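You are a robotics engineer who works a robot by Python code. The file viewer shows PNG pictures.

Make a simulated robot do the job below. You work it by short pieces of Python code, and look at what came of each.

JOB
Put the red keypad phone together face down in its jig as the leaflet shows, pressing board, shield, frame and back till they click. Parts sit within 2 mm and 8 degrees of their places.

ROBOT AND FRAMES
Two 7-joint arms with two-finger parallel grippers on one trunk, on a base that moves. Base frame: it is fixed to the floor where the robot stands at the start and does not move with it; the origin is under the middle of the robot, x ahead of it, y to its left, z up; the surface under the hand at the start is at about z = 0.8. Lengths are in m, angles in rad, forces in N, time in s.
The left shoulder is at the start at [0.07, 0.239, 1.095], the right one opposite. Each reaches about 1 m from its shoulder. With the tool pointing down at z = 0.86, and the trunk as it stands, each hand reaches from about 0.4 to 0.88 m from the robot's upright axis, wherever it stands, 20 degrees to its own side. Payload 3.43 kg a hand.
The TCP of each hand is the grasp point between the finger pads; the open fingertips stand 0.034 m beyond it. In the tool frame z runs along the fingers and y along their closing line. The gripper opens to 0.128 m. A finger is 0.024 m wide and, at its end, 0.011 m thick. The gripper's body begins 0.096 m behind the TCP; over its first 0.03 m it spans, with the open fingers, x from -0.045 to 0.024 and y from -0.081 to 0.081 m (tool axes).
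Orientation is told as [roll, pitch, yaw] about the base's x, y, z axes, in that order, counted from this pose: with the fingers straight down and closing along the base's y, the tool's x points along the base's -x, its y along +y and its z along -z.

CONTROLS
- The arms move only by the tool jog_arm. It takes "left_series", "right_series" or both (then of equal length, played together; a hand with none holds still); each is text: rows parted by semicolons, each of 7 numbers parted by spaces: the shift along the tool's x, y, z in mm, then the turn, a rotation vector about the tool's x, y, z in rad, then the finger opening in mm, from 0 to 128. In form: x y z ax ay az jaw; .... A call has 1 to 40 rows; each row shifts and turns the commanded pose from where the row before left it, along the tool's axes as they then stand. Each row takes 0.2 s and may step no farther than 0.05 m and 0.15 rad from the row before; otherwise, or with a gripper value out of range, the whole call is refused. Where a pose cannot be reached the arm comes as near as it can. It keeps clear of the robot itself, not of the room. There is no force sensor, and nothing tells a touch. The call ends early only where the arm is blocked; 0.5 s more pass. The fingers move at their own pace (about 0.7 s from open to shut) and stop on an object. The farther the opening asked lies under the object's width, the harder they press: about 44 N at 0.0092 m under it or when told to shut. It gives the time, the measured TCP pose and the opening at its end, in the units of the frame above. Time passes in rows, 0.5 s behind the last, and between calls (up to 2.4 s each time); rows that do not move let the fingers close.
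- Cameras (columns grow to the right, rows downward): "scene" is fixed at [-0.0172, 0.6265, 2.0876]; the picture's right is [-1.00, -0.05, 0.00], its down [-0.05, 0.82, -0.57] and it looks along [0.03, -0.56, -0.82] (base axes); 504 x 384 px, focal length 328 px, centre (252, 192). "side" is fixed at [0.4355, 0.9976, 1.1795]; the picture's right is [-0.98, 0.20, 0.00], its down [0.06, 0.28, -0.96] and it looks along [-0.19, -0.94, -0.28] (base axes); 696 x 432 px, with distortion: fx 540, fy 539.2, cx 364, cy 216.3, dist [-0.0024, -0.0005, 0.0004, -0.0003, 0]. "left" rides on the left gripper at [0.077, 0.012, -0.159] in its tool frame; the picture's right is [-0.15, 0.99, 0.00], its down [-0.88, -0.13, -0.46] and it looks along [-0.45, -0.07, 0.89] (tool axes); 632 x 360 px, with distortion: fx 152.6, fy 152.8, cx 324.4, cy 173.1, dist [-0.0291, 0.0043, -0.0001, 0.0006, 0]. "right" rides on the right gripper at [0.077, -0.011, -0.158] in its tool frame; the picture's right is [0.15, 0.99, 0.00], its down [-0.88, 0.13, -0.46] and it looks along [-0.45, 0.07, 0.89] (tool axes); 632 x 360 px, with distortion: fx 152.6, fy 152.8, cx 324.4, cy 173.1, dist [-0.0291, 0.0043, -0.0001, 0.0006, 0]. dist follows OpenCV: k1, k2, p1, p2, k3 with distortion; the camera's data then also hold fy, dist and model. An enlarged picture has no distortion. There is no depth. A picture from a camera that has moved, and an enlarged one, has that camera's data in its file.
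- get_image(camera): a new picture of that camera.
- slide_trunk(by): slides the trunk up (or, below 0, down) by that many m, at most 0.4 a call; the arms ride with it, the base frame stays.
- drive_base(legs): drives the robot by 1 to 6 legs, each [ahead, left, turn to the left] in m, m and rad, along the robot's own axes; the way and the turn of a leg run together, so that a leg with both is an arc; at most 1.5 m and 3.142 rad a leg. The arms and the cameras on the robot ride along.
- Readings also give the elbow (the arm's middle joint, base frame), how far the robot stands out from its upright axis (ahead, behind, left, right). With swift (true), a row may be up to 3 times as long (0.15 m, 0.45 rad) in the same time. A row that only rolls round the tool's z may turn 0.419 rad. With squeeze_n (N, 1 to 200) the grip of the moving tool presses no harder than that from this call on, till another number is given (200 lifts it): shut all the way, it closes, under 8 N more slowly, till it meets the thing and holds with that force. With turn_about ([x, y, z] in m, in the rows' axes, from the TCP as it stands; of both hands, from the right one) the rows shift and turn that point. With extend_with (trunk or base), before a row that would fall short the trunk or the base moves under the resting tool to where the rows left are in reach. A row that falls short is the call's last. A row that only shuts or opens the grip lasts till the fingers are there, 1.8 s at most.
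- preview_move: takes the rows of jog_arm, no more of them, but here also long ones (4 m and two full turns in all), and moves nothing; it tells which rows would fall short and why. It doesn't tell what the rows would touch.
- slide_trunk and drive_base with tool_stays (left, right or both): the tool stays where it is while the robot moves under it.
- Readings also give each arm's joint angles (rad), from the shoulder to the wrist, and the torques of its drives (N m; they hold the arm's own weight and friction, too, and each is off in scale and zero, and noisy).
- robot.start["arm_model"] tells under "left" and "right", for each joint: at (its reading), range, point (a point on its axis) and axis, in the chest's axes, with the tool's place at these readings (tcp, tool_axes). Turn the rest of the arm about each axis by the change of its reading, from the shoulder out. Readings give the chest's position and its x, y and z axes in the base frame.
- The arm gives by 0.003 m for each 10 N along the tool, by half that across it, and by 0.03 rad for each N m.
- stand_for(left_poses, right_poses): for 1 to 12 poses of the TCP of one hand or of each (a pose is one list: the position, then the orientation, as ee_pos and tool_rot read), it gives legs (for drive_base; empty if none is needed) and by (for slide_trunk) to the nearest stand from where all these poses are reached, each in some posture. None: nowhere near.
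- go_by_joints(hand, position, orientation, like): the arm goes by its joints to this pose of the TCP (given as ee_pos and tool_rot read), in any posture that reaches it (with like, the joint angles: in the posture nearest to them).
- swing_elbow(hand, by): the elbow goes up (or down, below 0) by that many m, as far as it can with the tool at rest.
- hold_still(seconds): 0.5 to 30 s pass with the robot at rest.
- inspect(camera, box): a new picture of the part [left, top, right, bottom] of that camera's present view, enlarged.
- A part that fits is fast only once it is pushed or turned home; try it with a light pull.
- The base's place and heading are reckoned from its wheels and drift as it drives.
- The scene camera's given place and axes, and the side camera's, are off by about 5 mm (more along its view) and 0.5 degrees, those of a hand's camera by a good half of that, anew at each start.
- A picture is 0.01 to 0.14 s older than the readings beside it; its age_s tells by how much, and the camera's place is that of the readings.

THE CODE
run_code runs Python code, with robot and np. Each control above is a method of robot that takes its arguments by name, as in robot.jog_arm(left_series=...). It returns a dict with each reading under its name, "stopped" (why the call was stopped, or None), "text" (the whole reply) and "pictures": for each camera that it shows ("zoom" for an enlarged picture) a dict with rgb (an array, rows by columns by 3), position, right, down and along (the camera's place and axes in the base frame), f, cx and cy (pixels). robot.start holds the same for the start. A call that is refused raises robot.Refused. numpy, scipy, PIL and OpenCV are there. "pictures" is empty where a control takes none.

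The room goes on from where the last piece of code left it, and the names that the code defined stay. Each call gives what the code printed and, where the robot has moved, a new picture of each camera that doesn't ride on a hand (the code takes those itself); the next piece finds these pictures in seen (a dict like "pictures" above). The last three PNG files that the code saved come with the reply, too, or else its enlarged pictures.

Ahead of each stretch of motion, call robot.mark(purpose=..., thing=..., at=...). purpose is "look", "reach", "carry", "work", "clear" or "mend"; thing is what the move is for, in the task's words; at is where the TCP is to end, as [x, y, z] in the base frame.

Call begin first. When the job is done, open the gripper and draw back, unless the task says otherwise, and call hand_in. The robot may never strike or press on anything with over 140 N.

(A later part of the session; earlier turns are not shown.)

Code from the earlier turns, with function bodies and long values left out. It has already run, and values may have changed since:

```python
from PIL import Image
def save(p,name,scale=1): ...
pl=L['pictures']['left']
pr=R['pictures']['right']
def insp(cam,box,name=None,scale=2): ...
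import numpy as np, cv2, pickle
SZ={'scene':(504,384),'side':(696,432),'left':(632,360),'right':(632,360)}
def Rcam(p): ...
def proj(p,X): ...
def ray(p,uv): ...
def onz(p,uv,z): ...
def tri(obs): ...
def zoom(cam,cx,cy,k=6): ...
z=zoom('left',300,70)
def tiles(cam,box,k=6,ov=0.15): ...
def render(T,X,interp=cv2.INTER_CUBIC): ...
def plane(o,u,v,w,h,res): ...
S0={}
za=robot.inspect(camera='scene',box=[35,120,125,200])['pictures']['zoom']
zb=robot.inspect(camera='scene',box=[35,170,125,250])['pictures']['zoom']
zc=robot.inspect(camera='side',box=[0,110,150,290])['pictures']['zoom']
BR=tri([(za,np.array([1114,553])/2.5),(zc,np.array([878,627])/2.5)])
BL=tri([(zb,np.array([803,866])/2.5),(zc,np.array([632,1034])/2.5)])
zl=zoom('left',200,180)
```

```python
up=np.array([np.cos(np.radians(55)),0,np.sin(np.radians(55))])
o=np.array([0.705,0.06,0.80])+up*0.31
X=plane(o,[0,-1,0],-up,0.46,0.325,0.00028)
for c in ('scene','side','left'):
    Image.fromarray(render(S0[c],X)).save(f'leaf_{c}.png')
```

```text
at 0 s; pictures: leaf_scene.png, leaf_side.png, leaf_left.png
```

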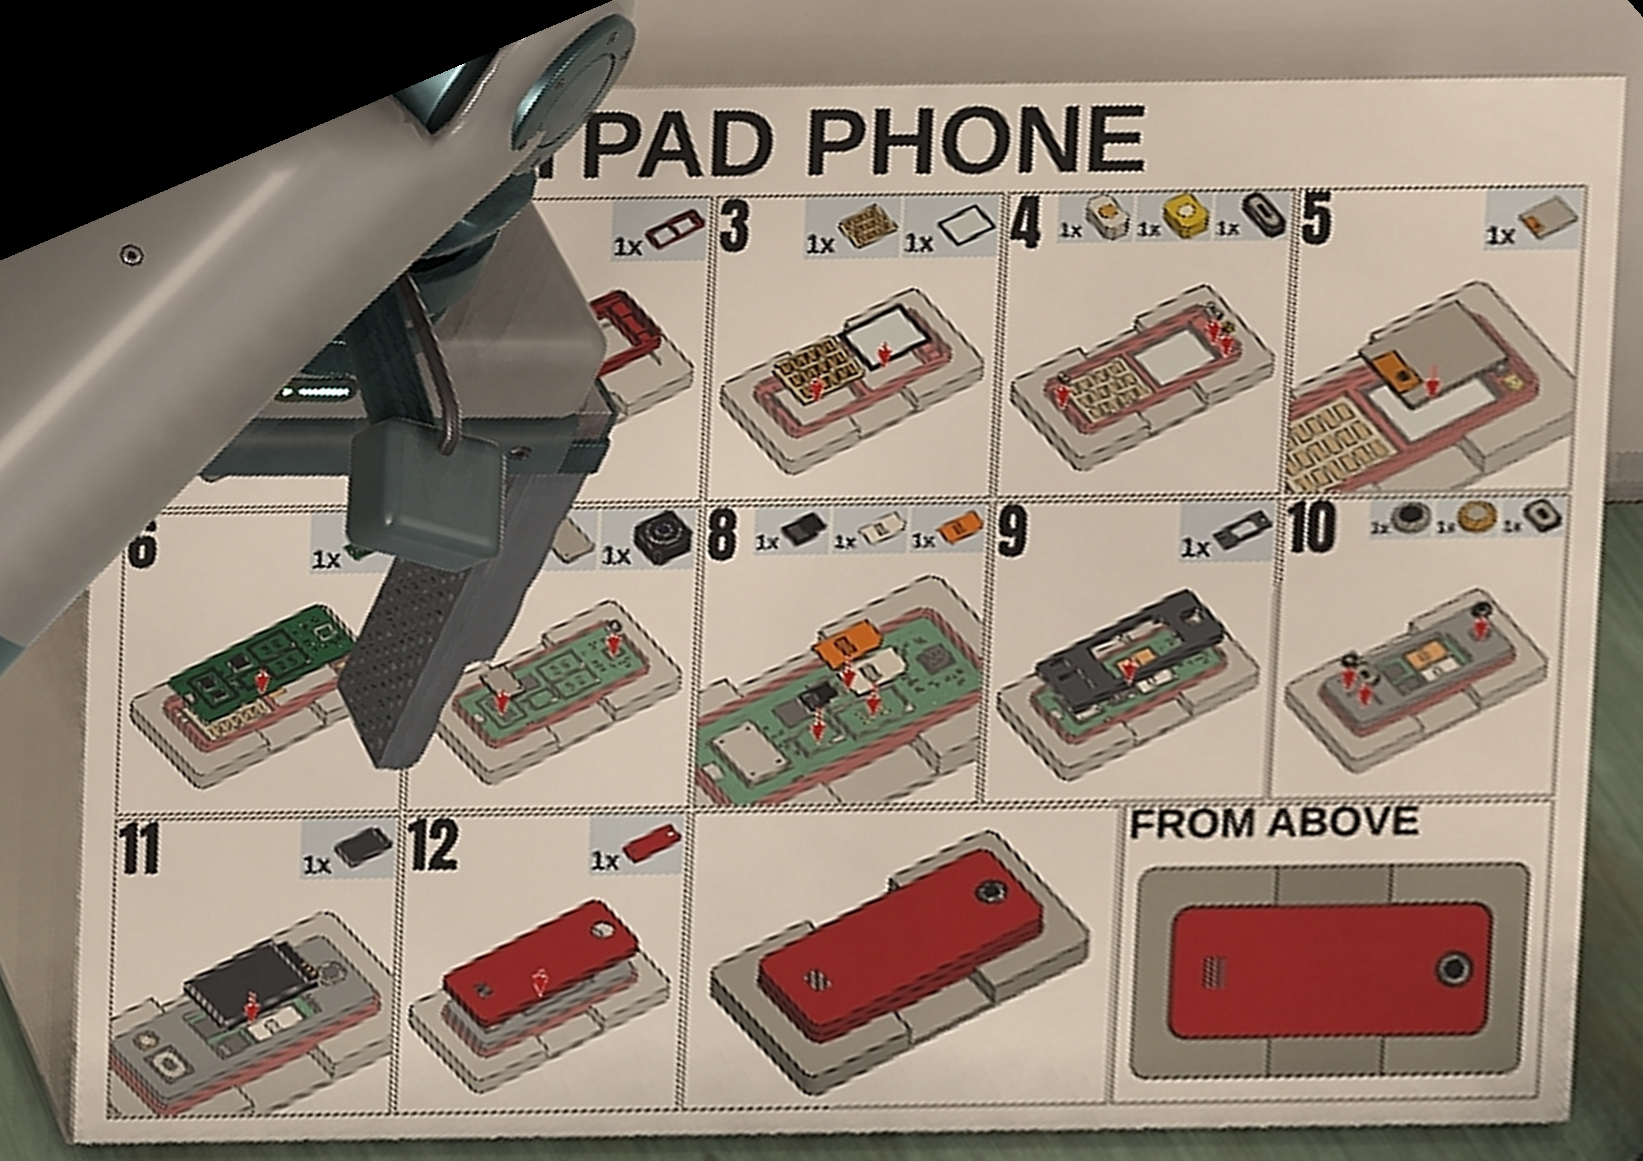

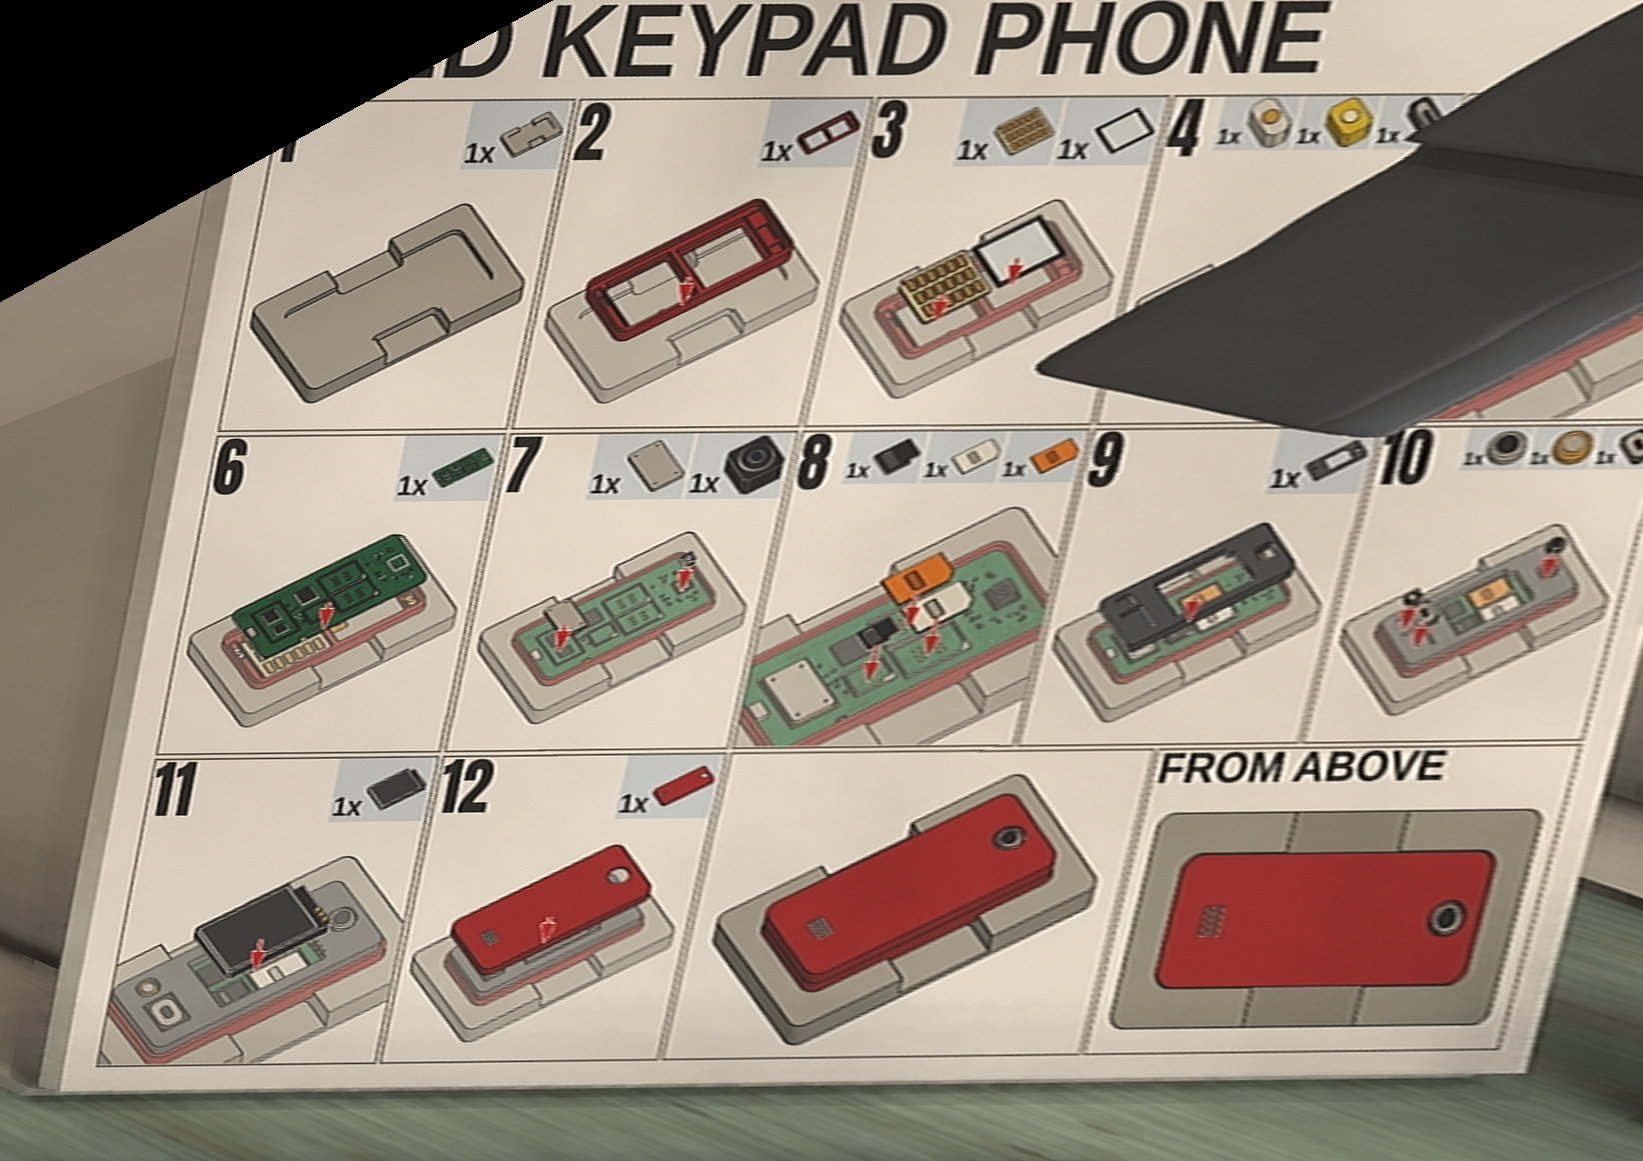

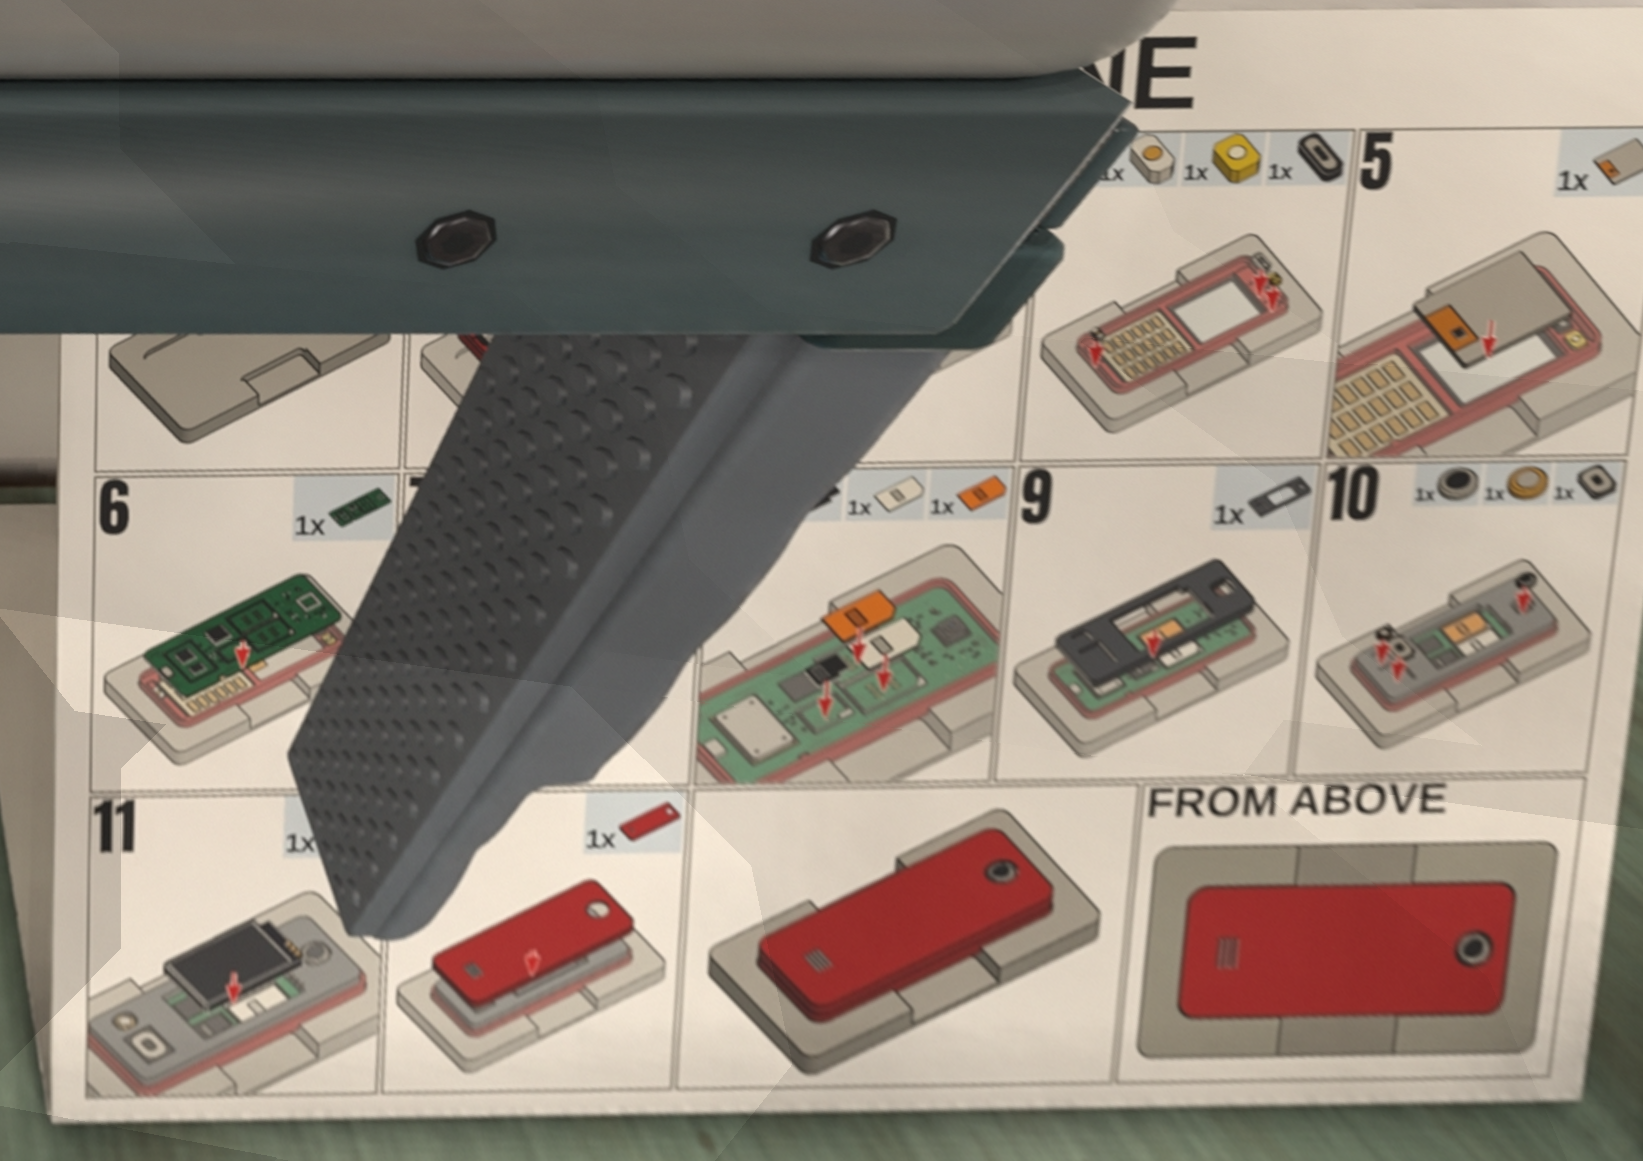

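```python
def top(T,x0,x1,y0,y1,z,res):
    # picture up=+x, left=+y
    return render(T,plane([x1,y1,z],[0,-1,0],[-1,0,0],y1-y0,x1-x0,res))
def grid(im,x0,x1,y0,y1,res,step=0.01,lab=1,col=(255,255,0),alpha=0.35):
    im=im.copy(); ov=im.copy()
    for i in range(int(np.ceil(x0/step)),int(np.floor(x1/step))+1):
        r=int(round((x1-i*step)/res-0.5)); cv2.line(ov,(0,r),(im.shape[1],r),col,1)
    for i in range(int(np.ceil(y0/step)),int(np.floor(y1/step))+1):
        c=int(round((y1-i*step)/res-0.5)); cv2.line(ov,(c,0),(c,im.shape[0]),col,1)
    im=cv2.addWeighted(ov,alpha,im,1-alpha,0)
    for i in range(int(np.ceil(x0/step)),int(np.floor(x1/step))+1):
        r=int(round((x1-i*step)/res-0.5))
        if i%lab==0: cv2.putText(im,f'{i*step*1000:.0f}',(2,r-2),0,0.45,(255,255,255),1,cv2.LINE_AA)
    for i in range(int(np.ceil(y0/step)),int(np.floor(y1/step))+1):
        c=int(round((y1-i*step)/res-0.5))
        if i%lab==0: cv2.putText(im,f'{i*step*1000:.0f}',(c+2,12),0,0.45,(255,255,255),1,cv2.LINE_AA)
    return im
def topg(T,x0,x1,y0,y1,z,res,name=None,step=0.01,lab=1,alpha=0.3):
    im=grid(top(T,x0,x1,y0,y1,z,res),x0,x1,y0,y1,res,step,lab,alpha=alpha)
    if name: Image.fromarray(im).save(name)
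    return im
topg(S0['left'],0.42,0.71,-0.32,0.19,0.815,0.0003,'a.png',0.02);
topg(S0['right'],0.42,0.71,-0.32,0.19,0.815,0.0003,'b.png',0.02);
topg(S0['scene'],0.42,0.71,-0.32,0.19,0.815,0.0003,'c.png',0.02);
```

```text
at 0 s; pictures: a.png, b.png, c.png
```

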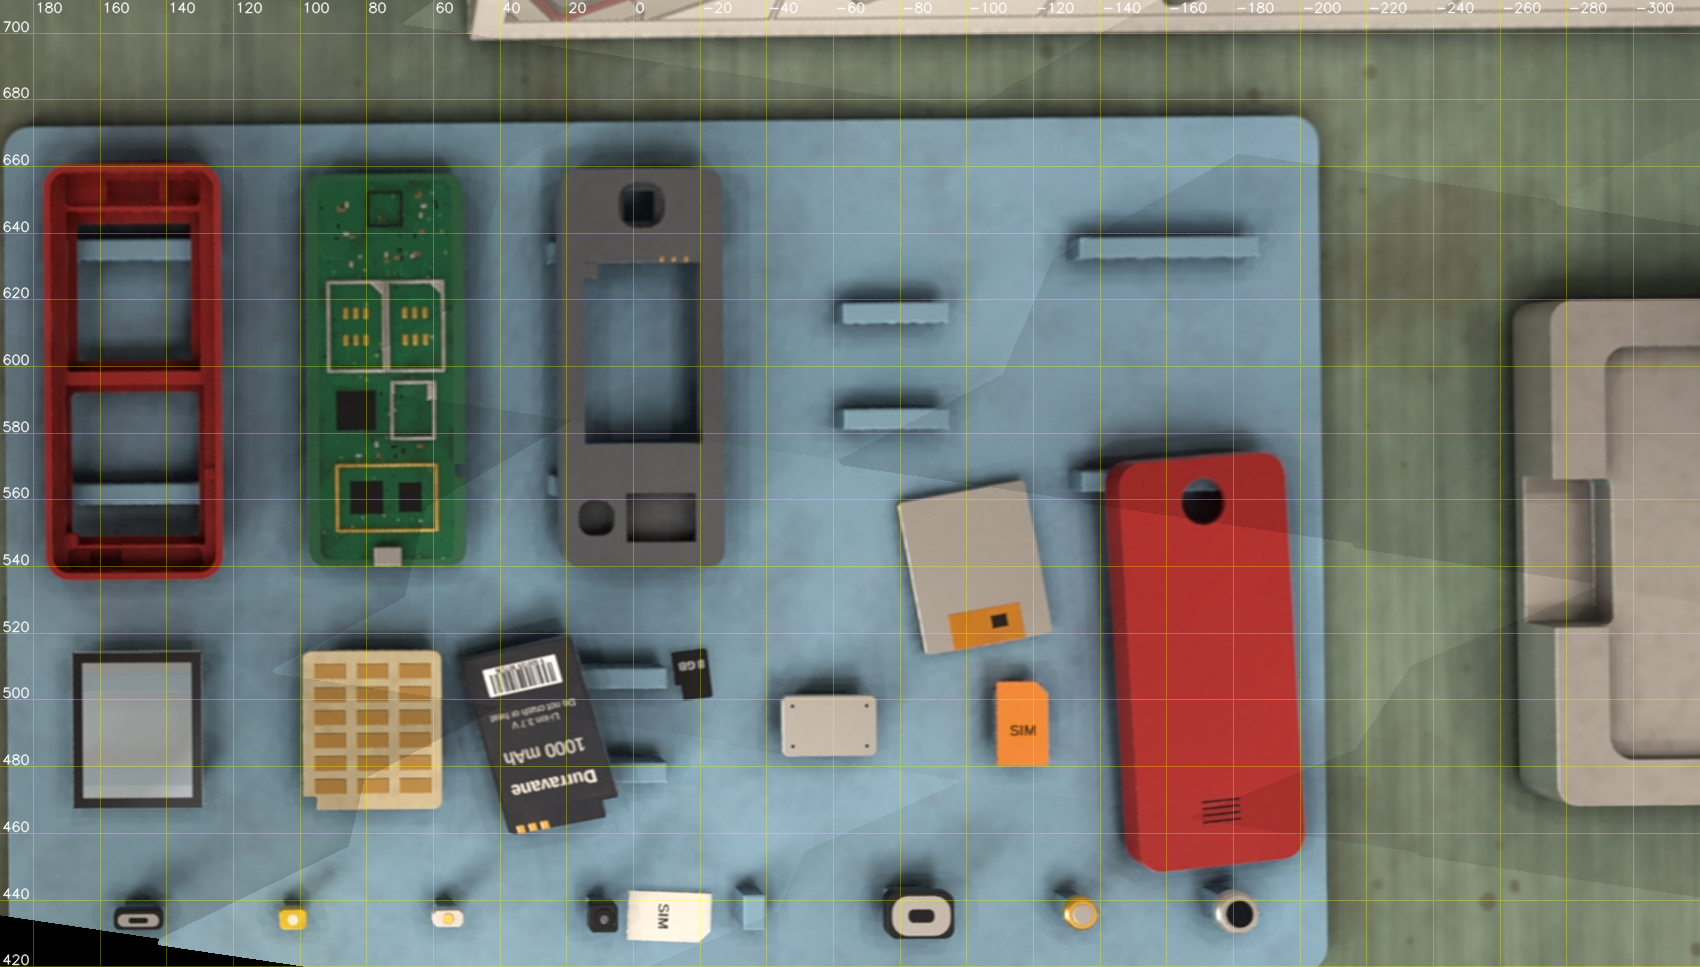

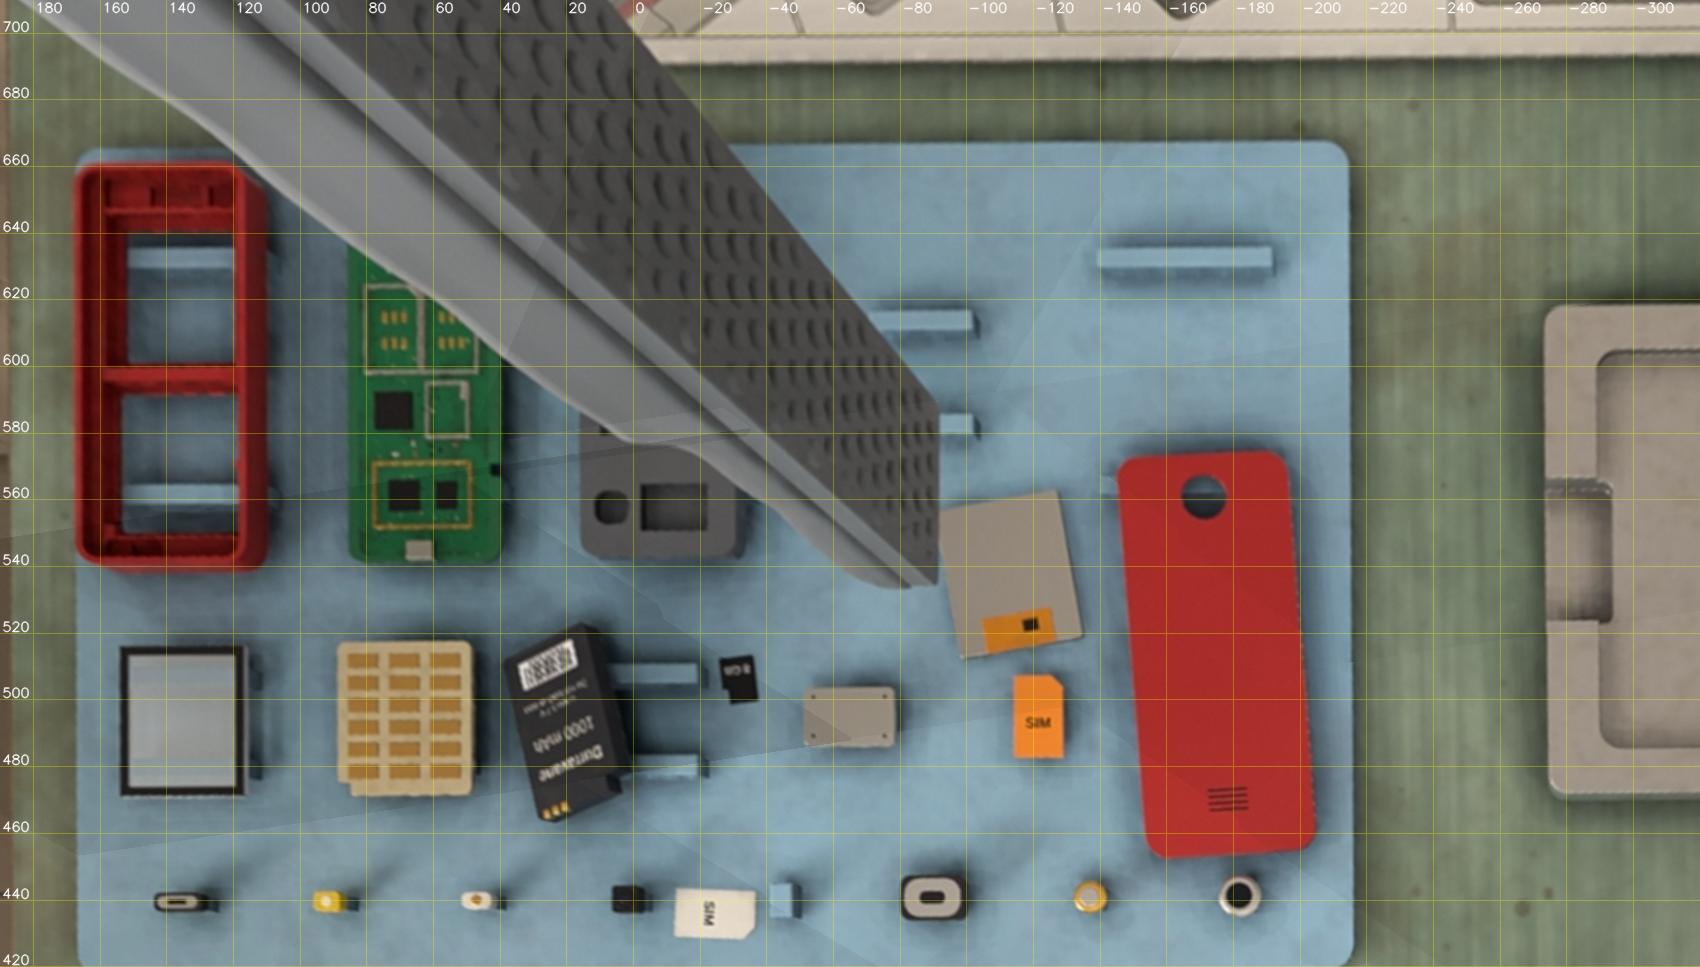

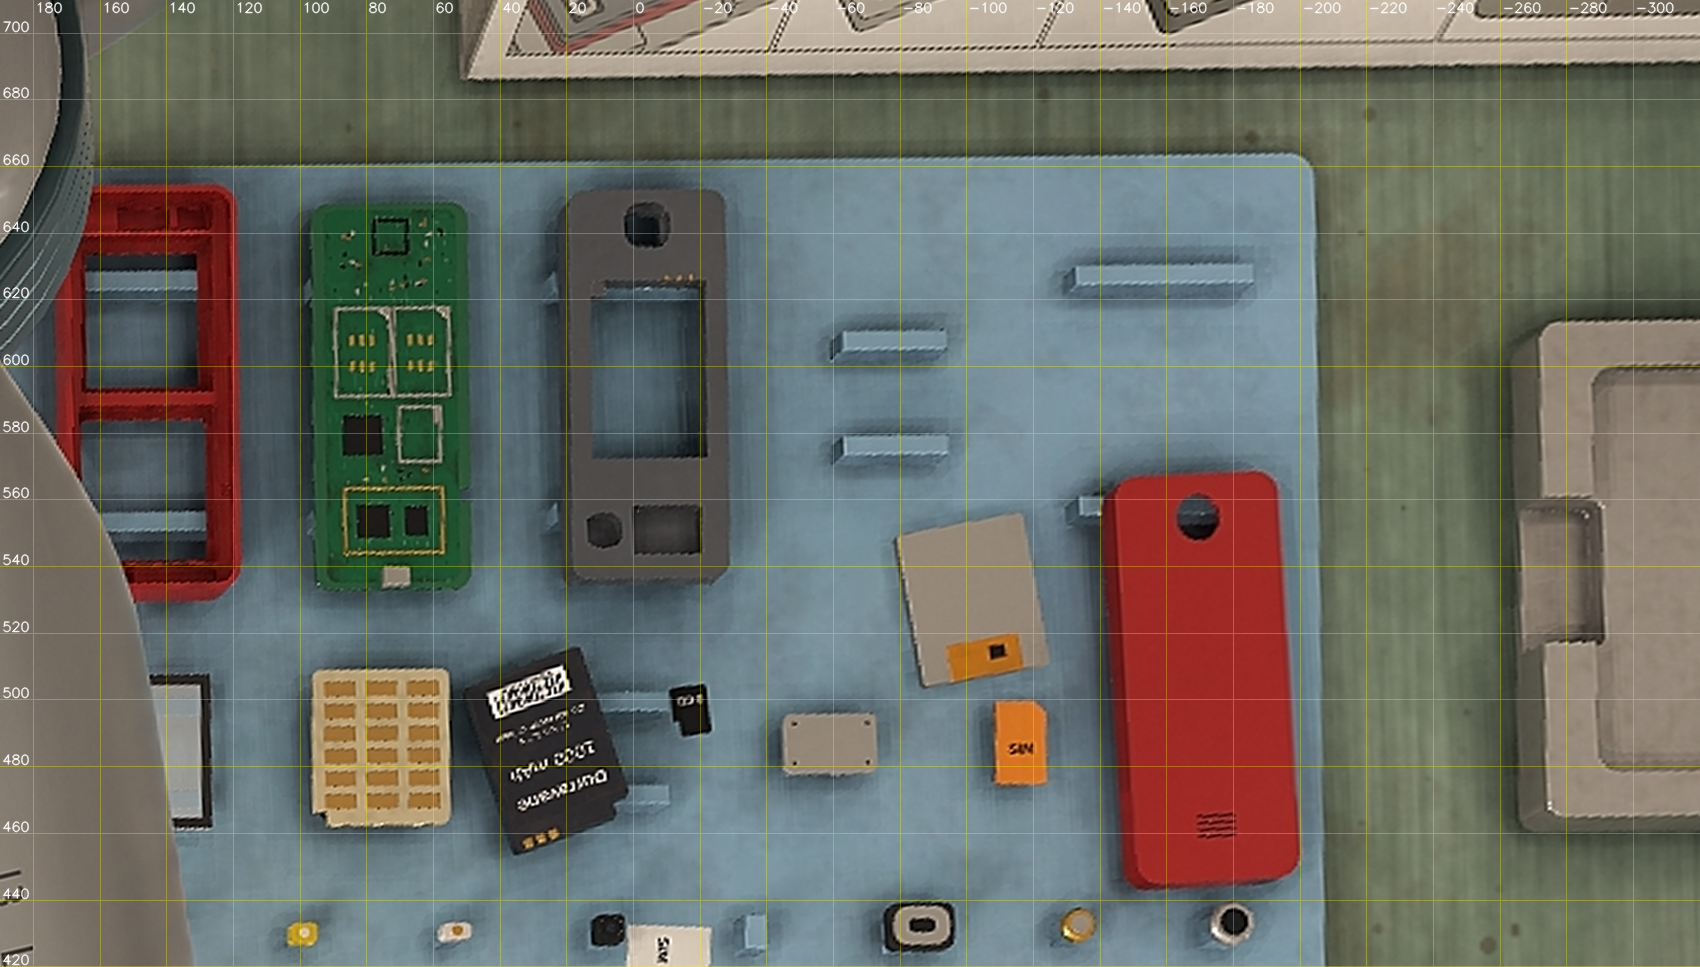

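```python
zr1=zoom('right',262,158); zr2=zoom('right',382,172)
im=np.vstack([np.hstack([zr1['rgb'][:350],zr2['rgb'][:350]])])
Image.fromarray(im).resize((im.shape[1]*3//2,im.shape[0]*3//2),Image.LANCZOS).save('a.png')
z=zoom('side',85,135); save(z,'b.png',2)
z=zoom('side',85,75,3); save(z,'c.png',2)
```

```text
at 0 s; pictures: a.png, b.png, c.png
```

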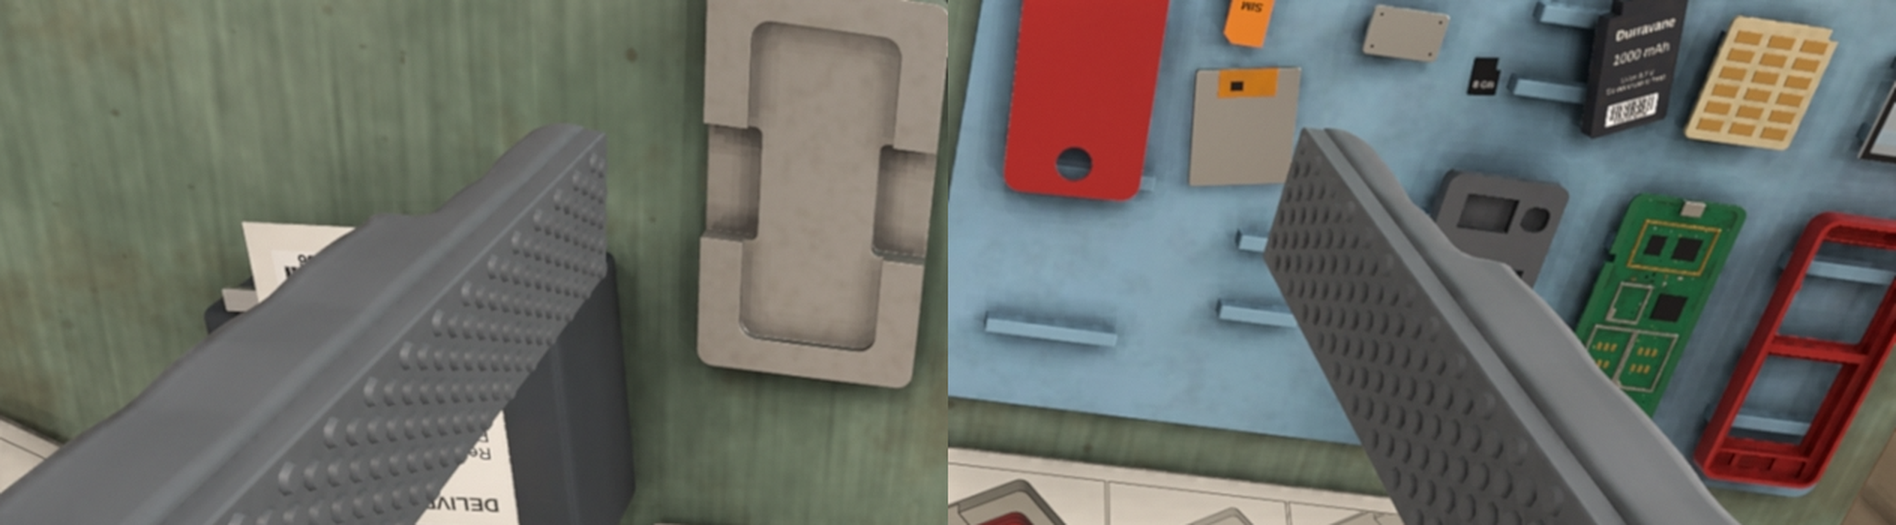

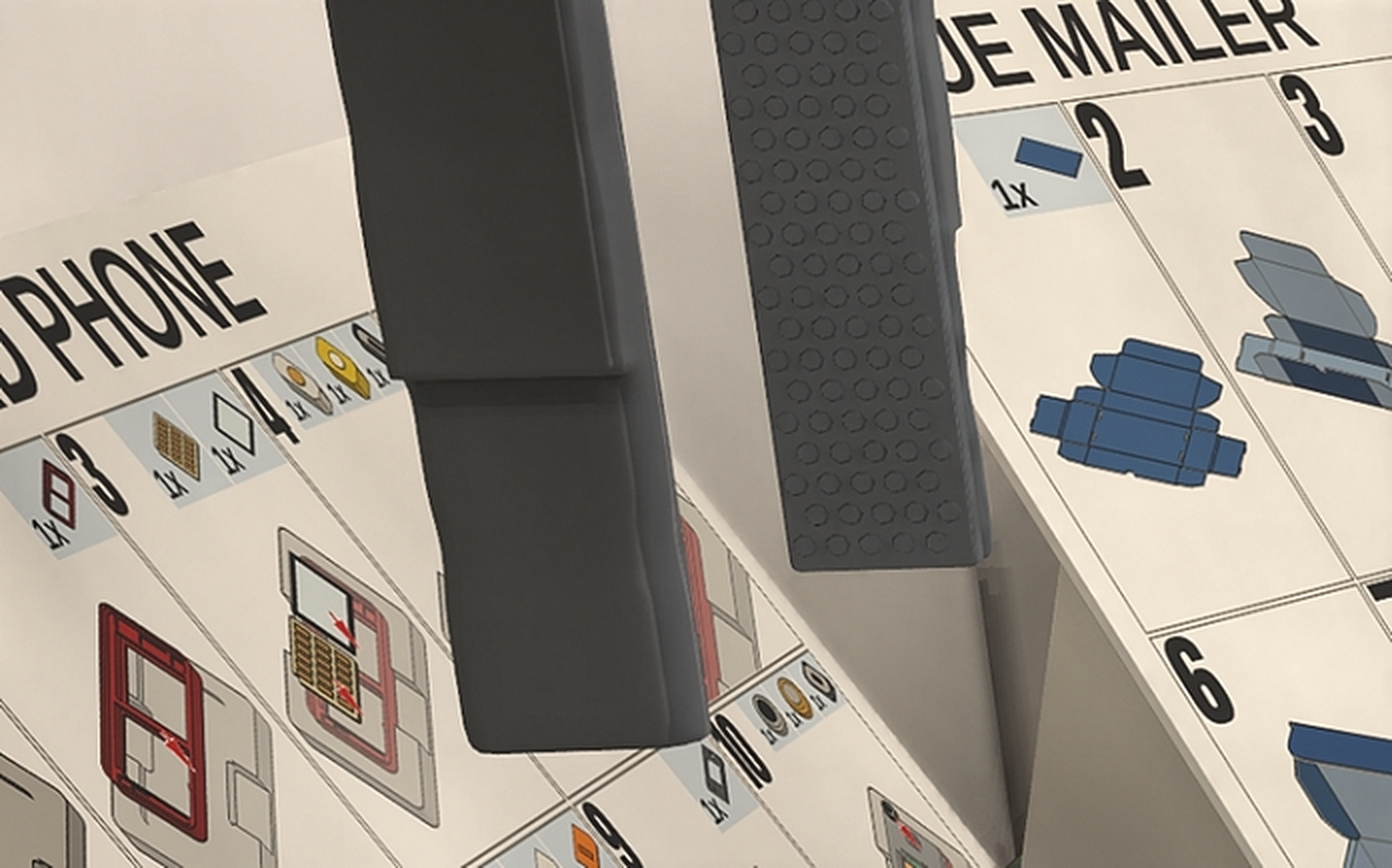

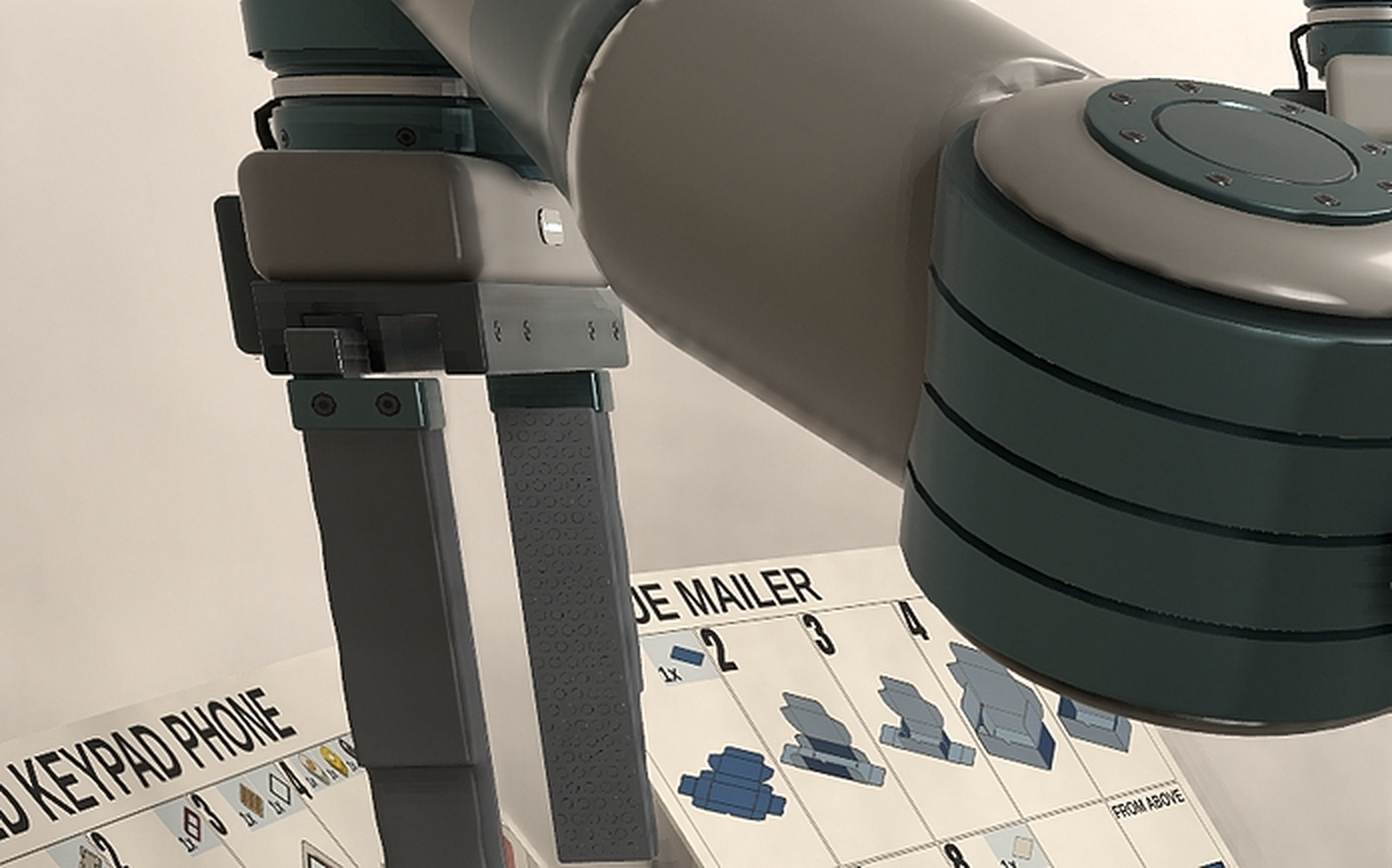

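```python
ims=[topg(S0[c],0.53,0.67,0.10,0.19,0.82,0.00013,None,0.01,alpha=0.12) for c in ('left','right')]
im=np.hstack(ims); im=(255*(im/255.)**0.7).astype(np.uint8); Image.fromarray(im).save('a.png')
ims=[topg(S0[c],0.45,0.64,-0.38,-0.25,0.815,0.0002,None,0.01,2,alpha=0.12) for c in ('left','right','scene')]
Image.fromarray(np.hstack(ims)).save('b.png')
z=zoom('side',155,292); save(z,'c.png',2.4)
```

```text
at 0 s; pictures: a.png, b.png, c.png
```

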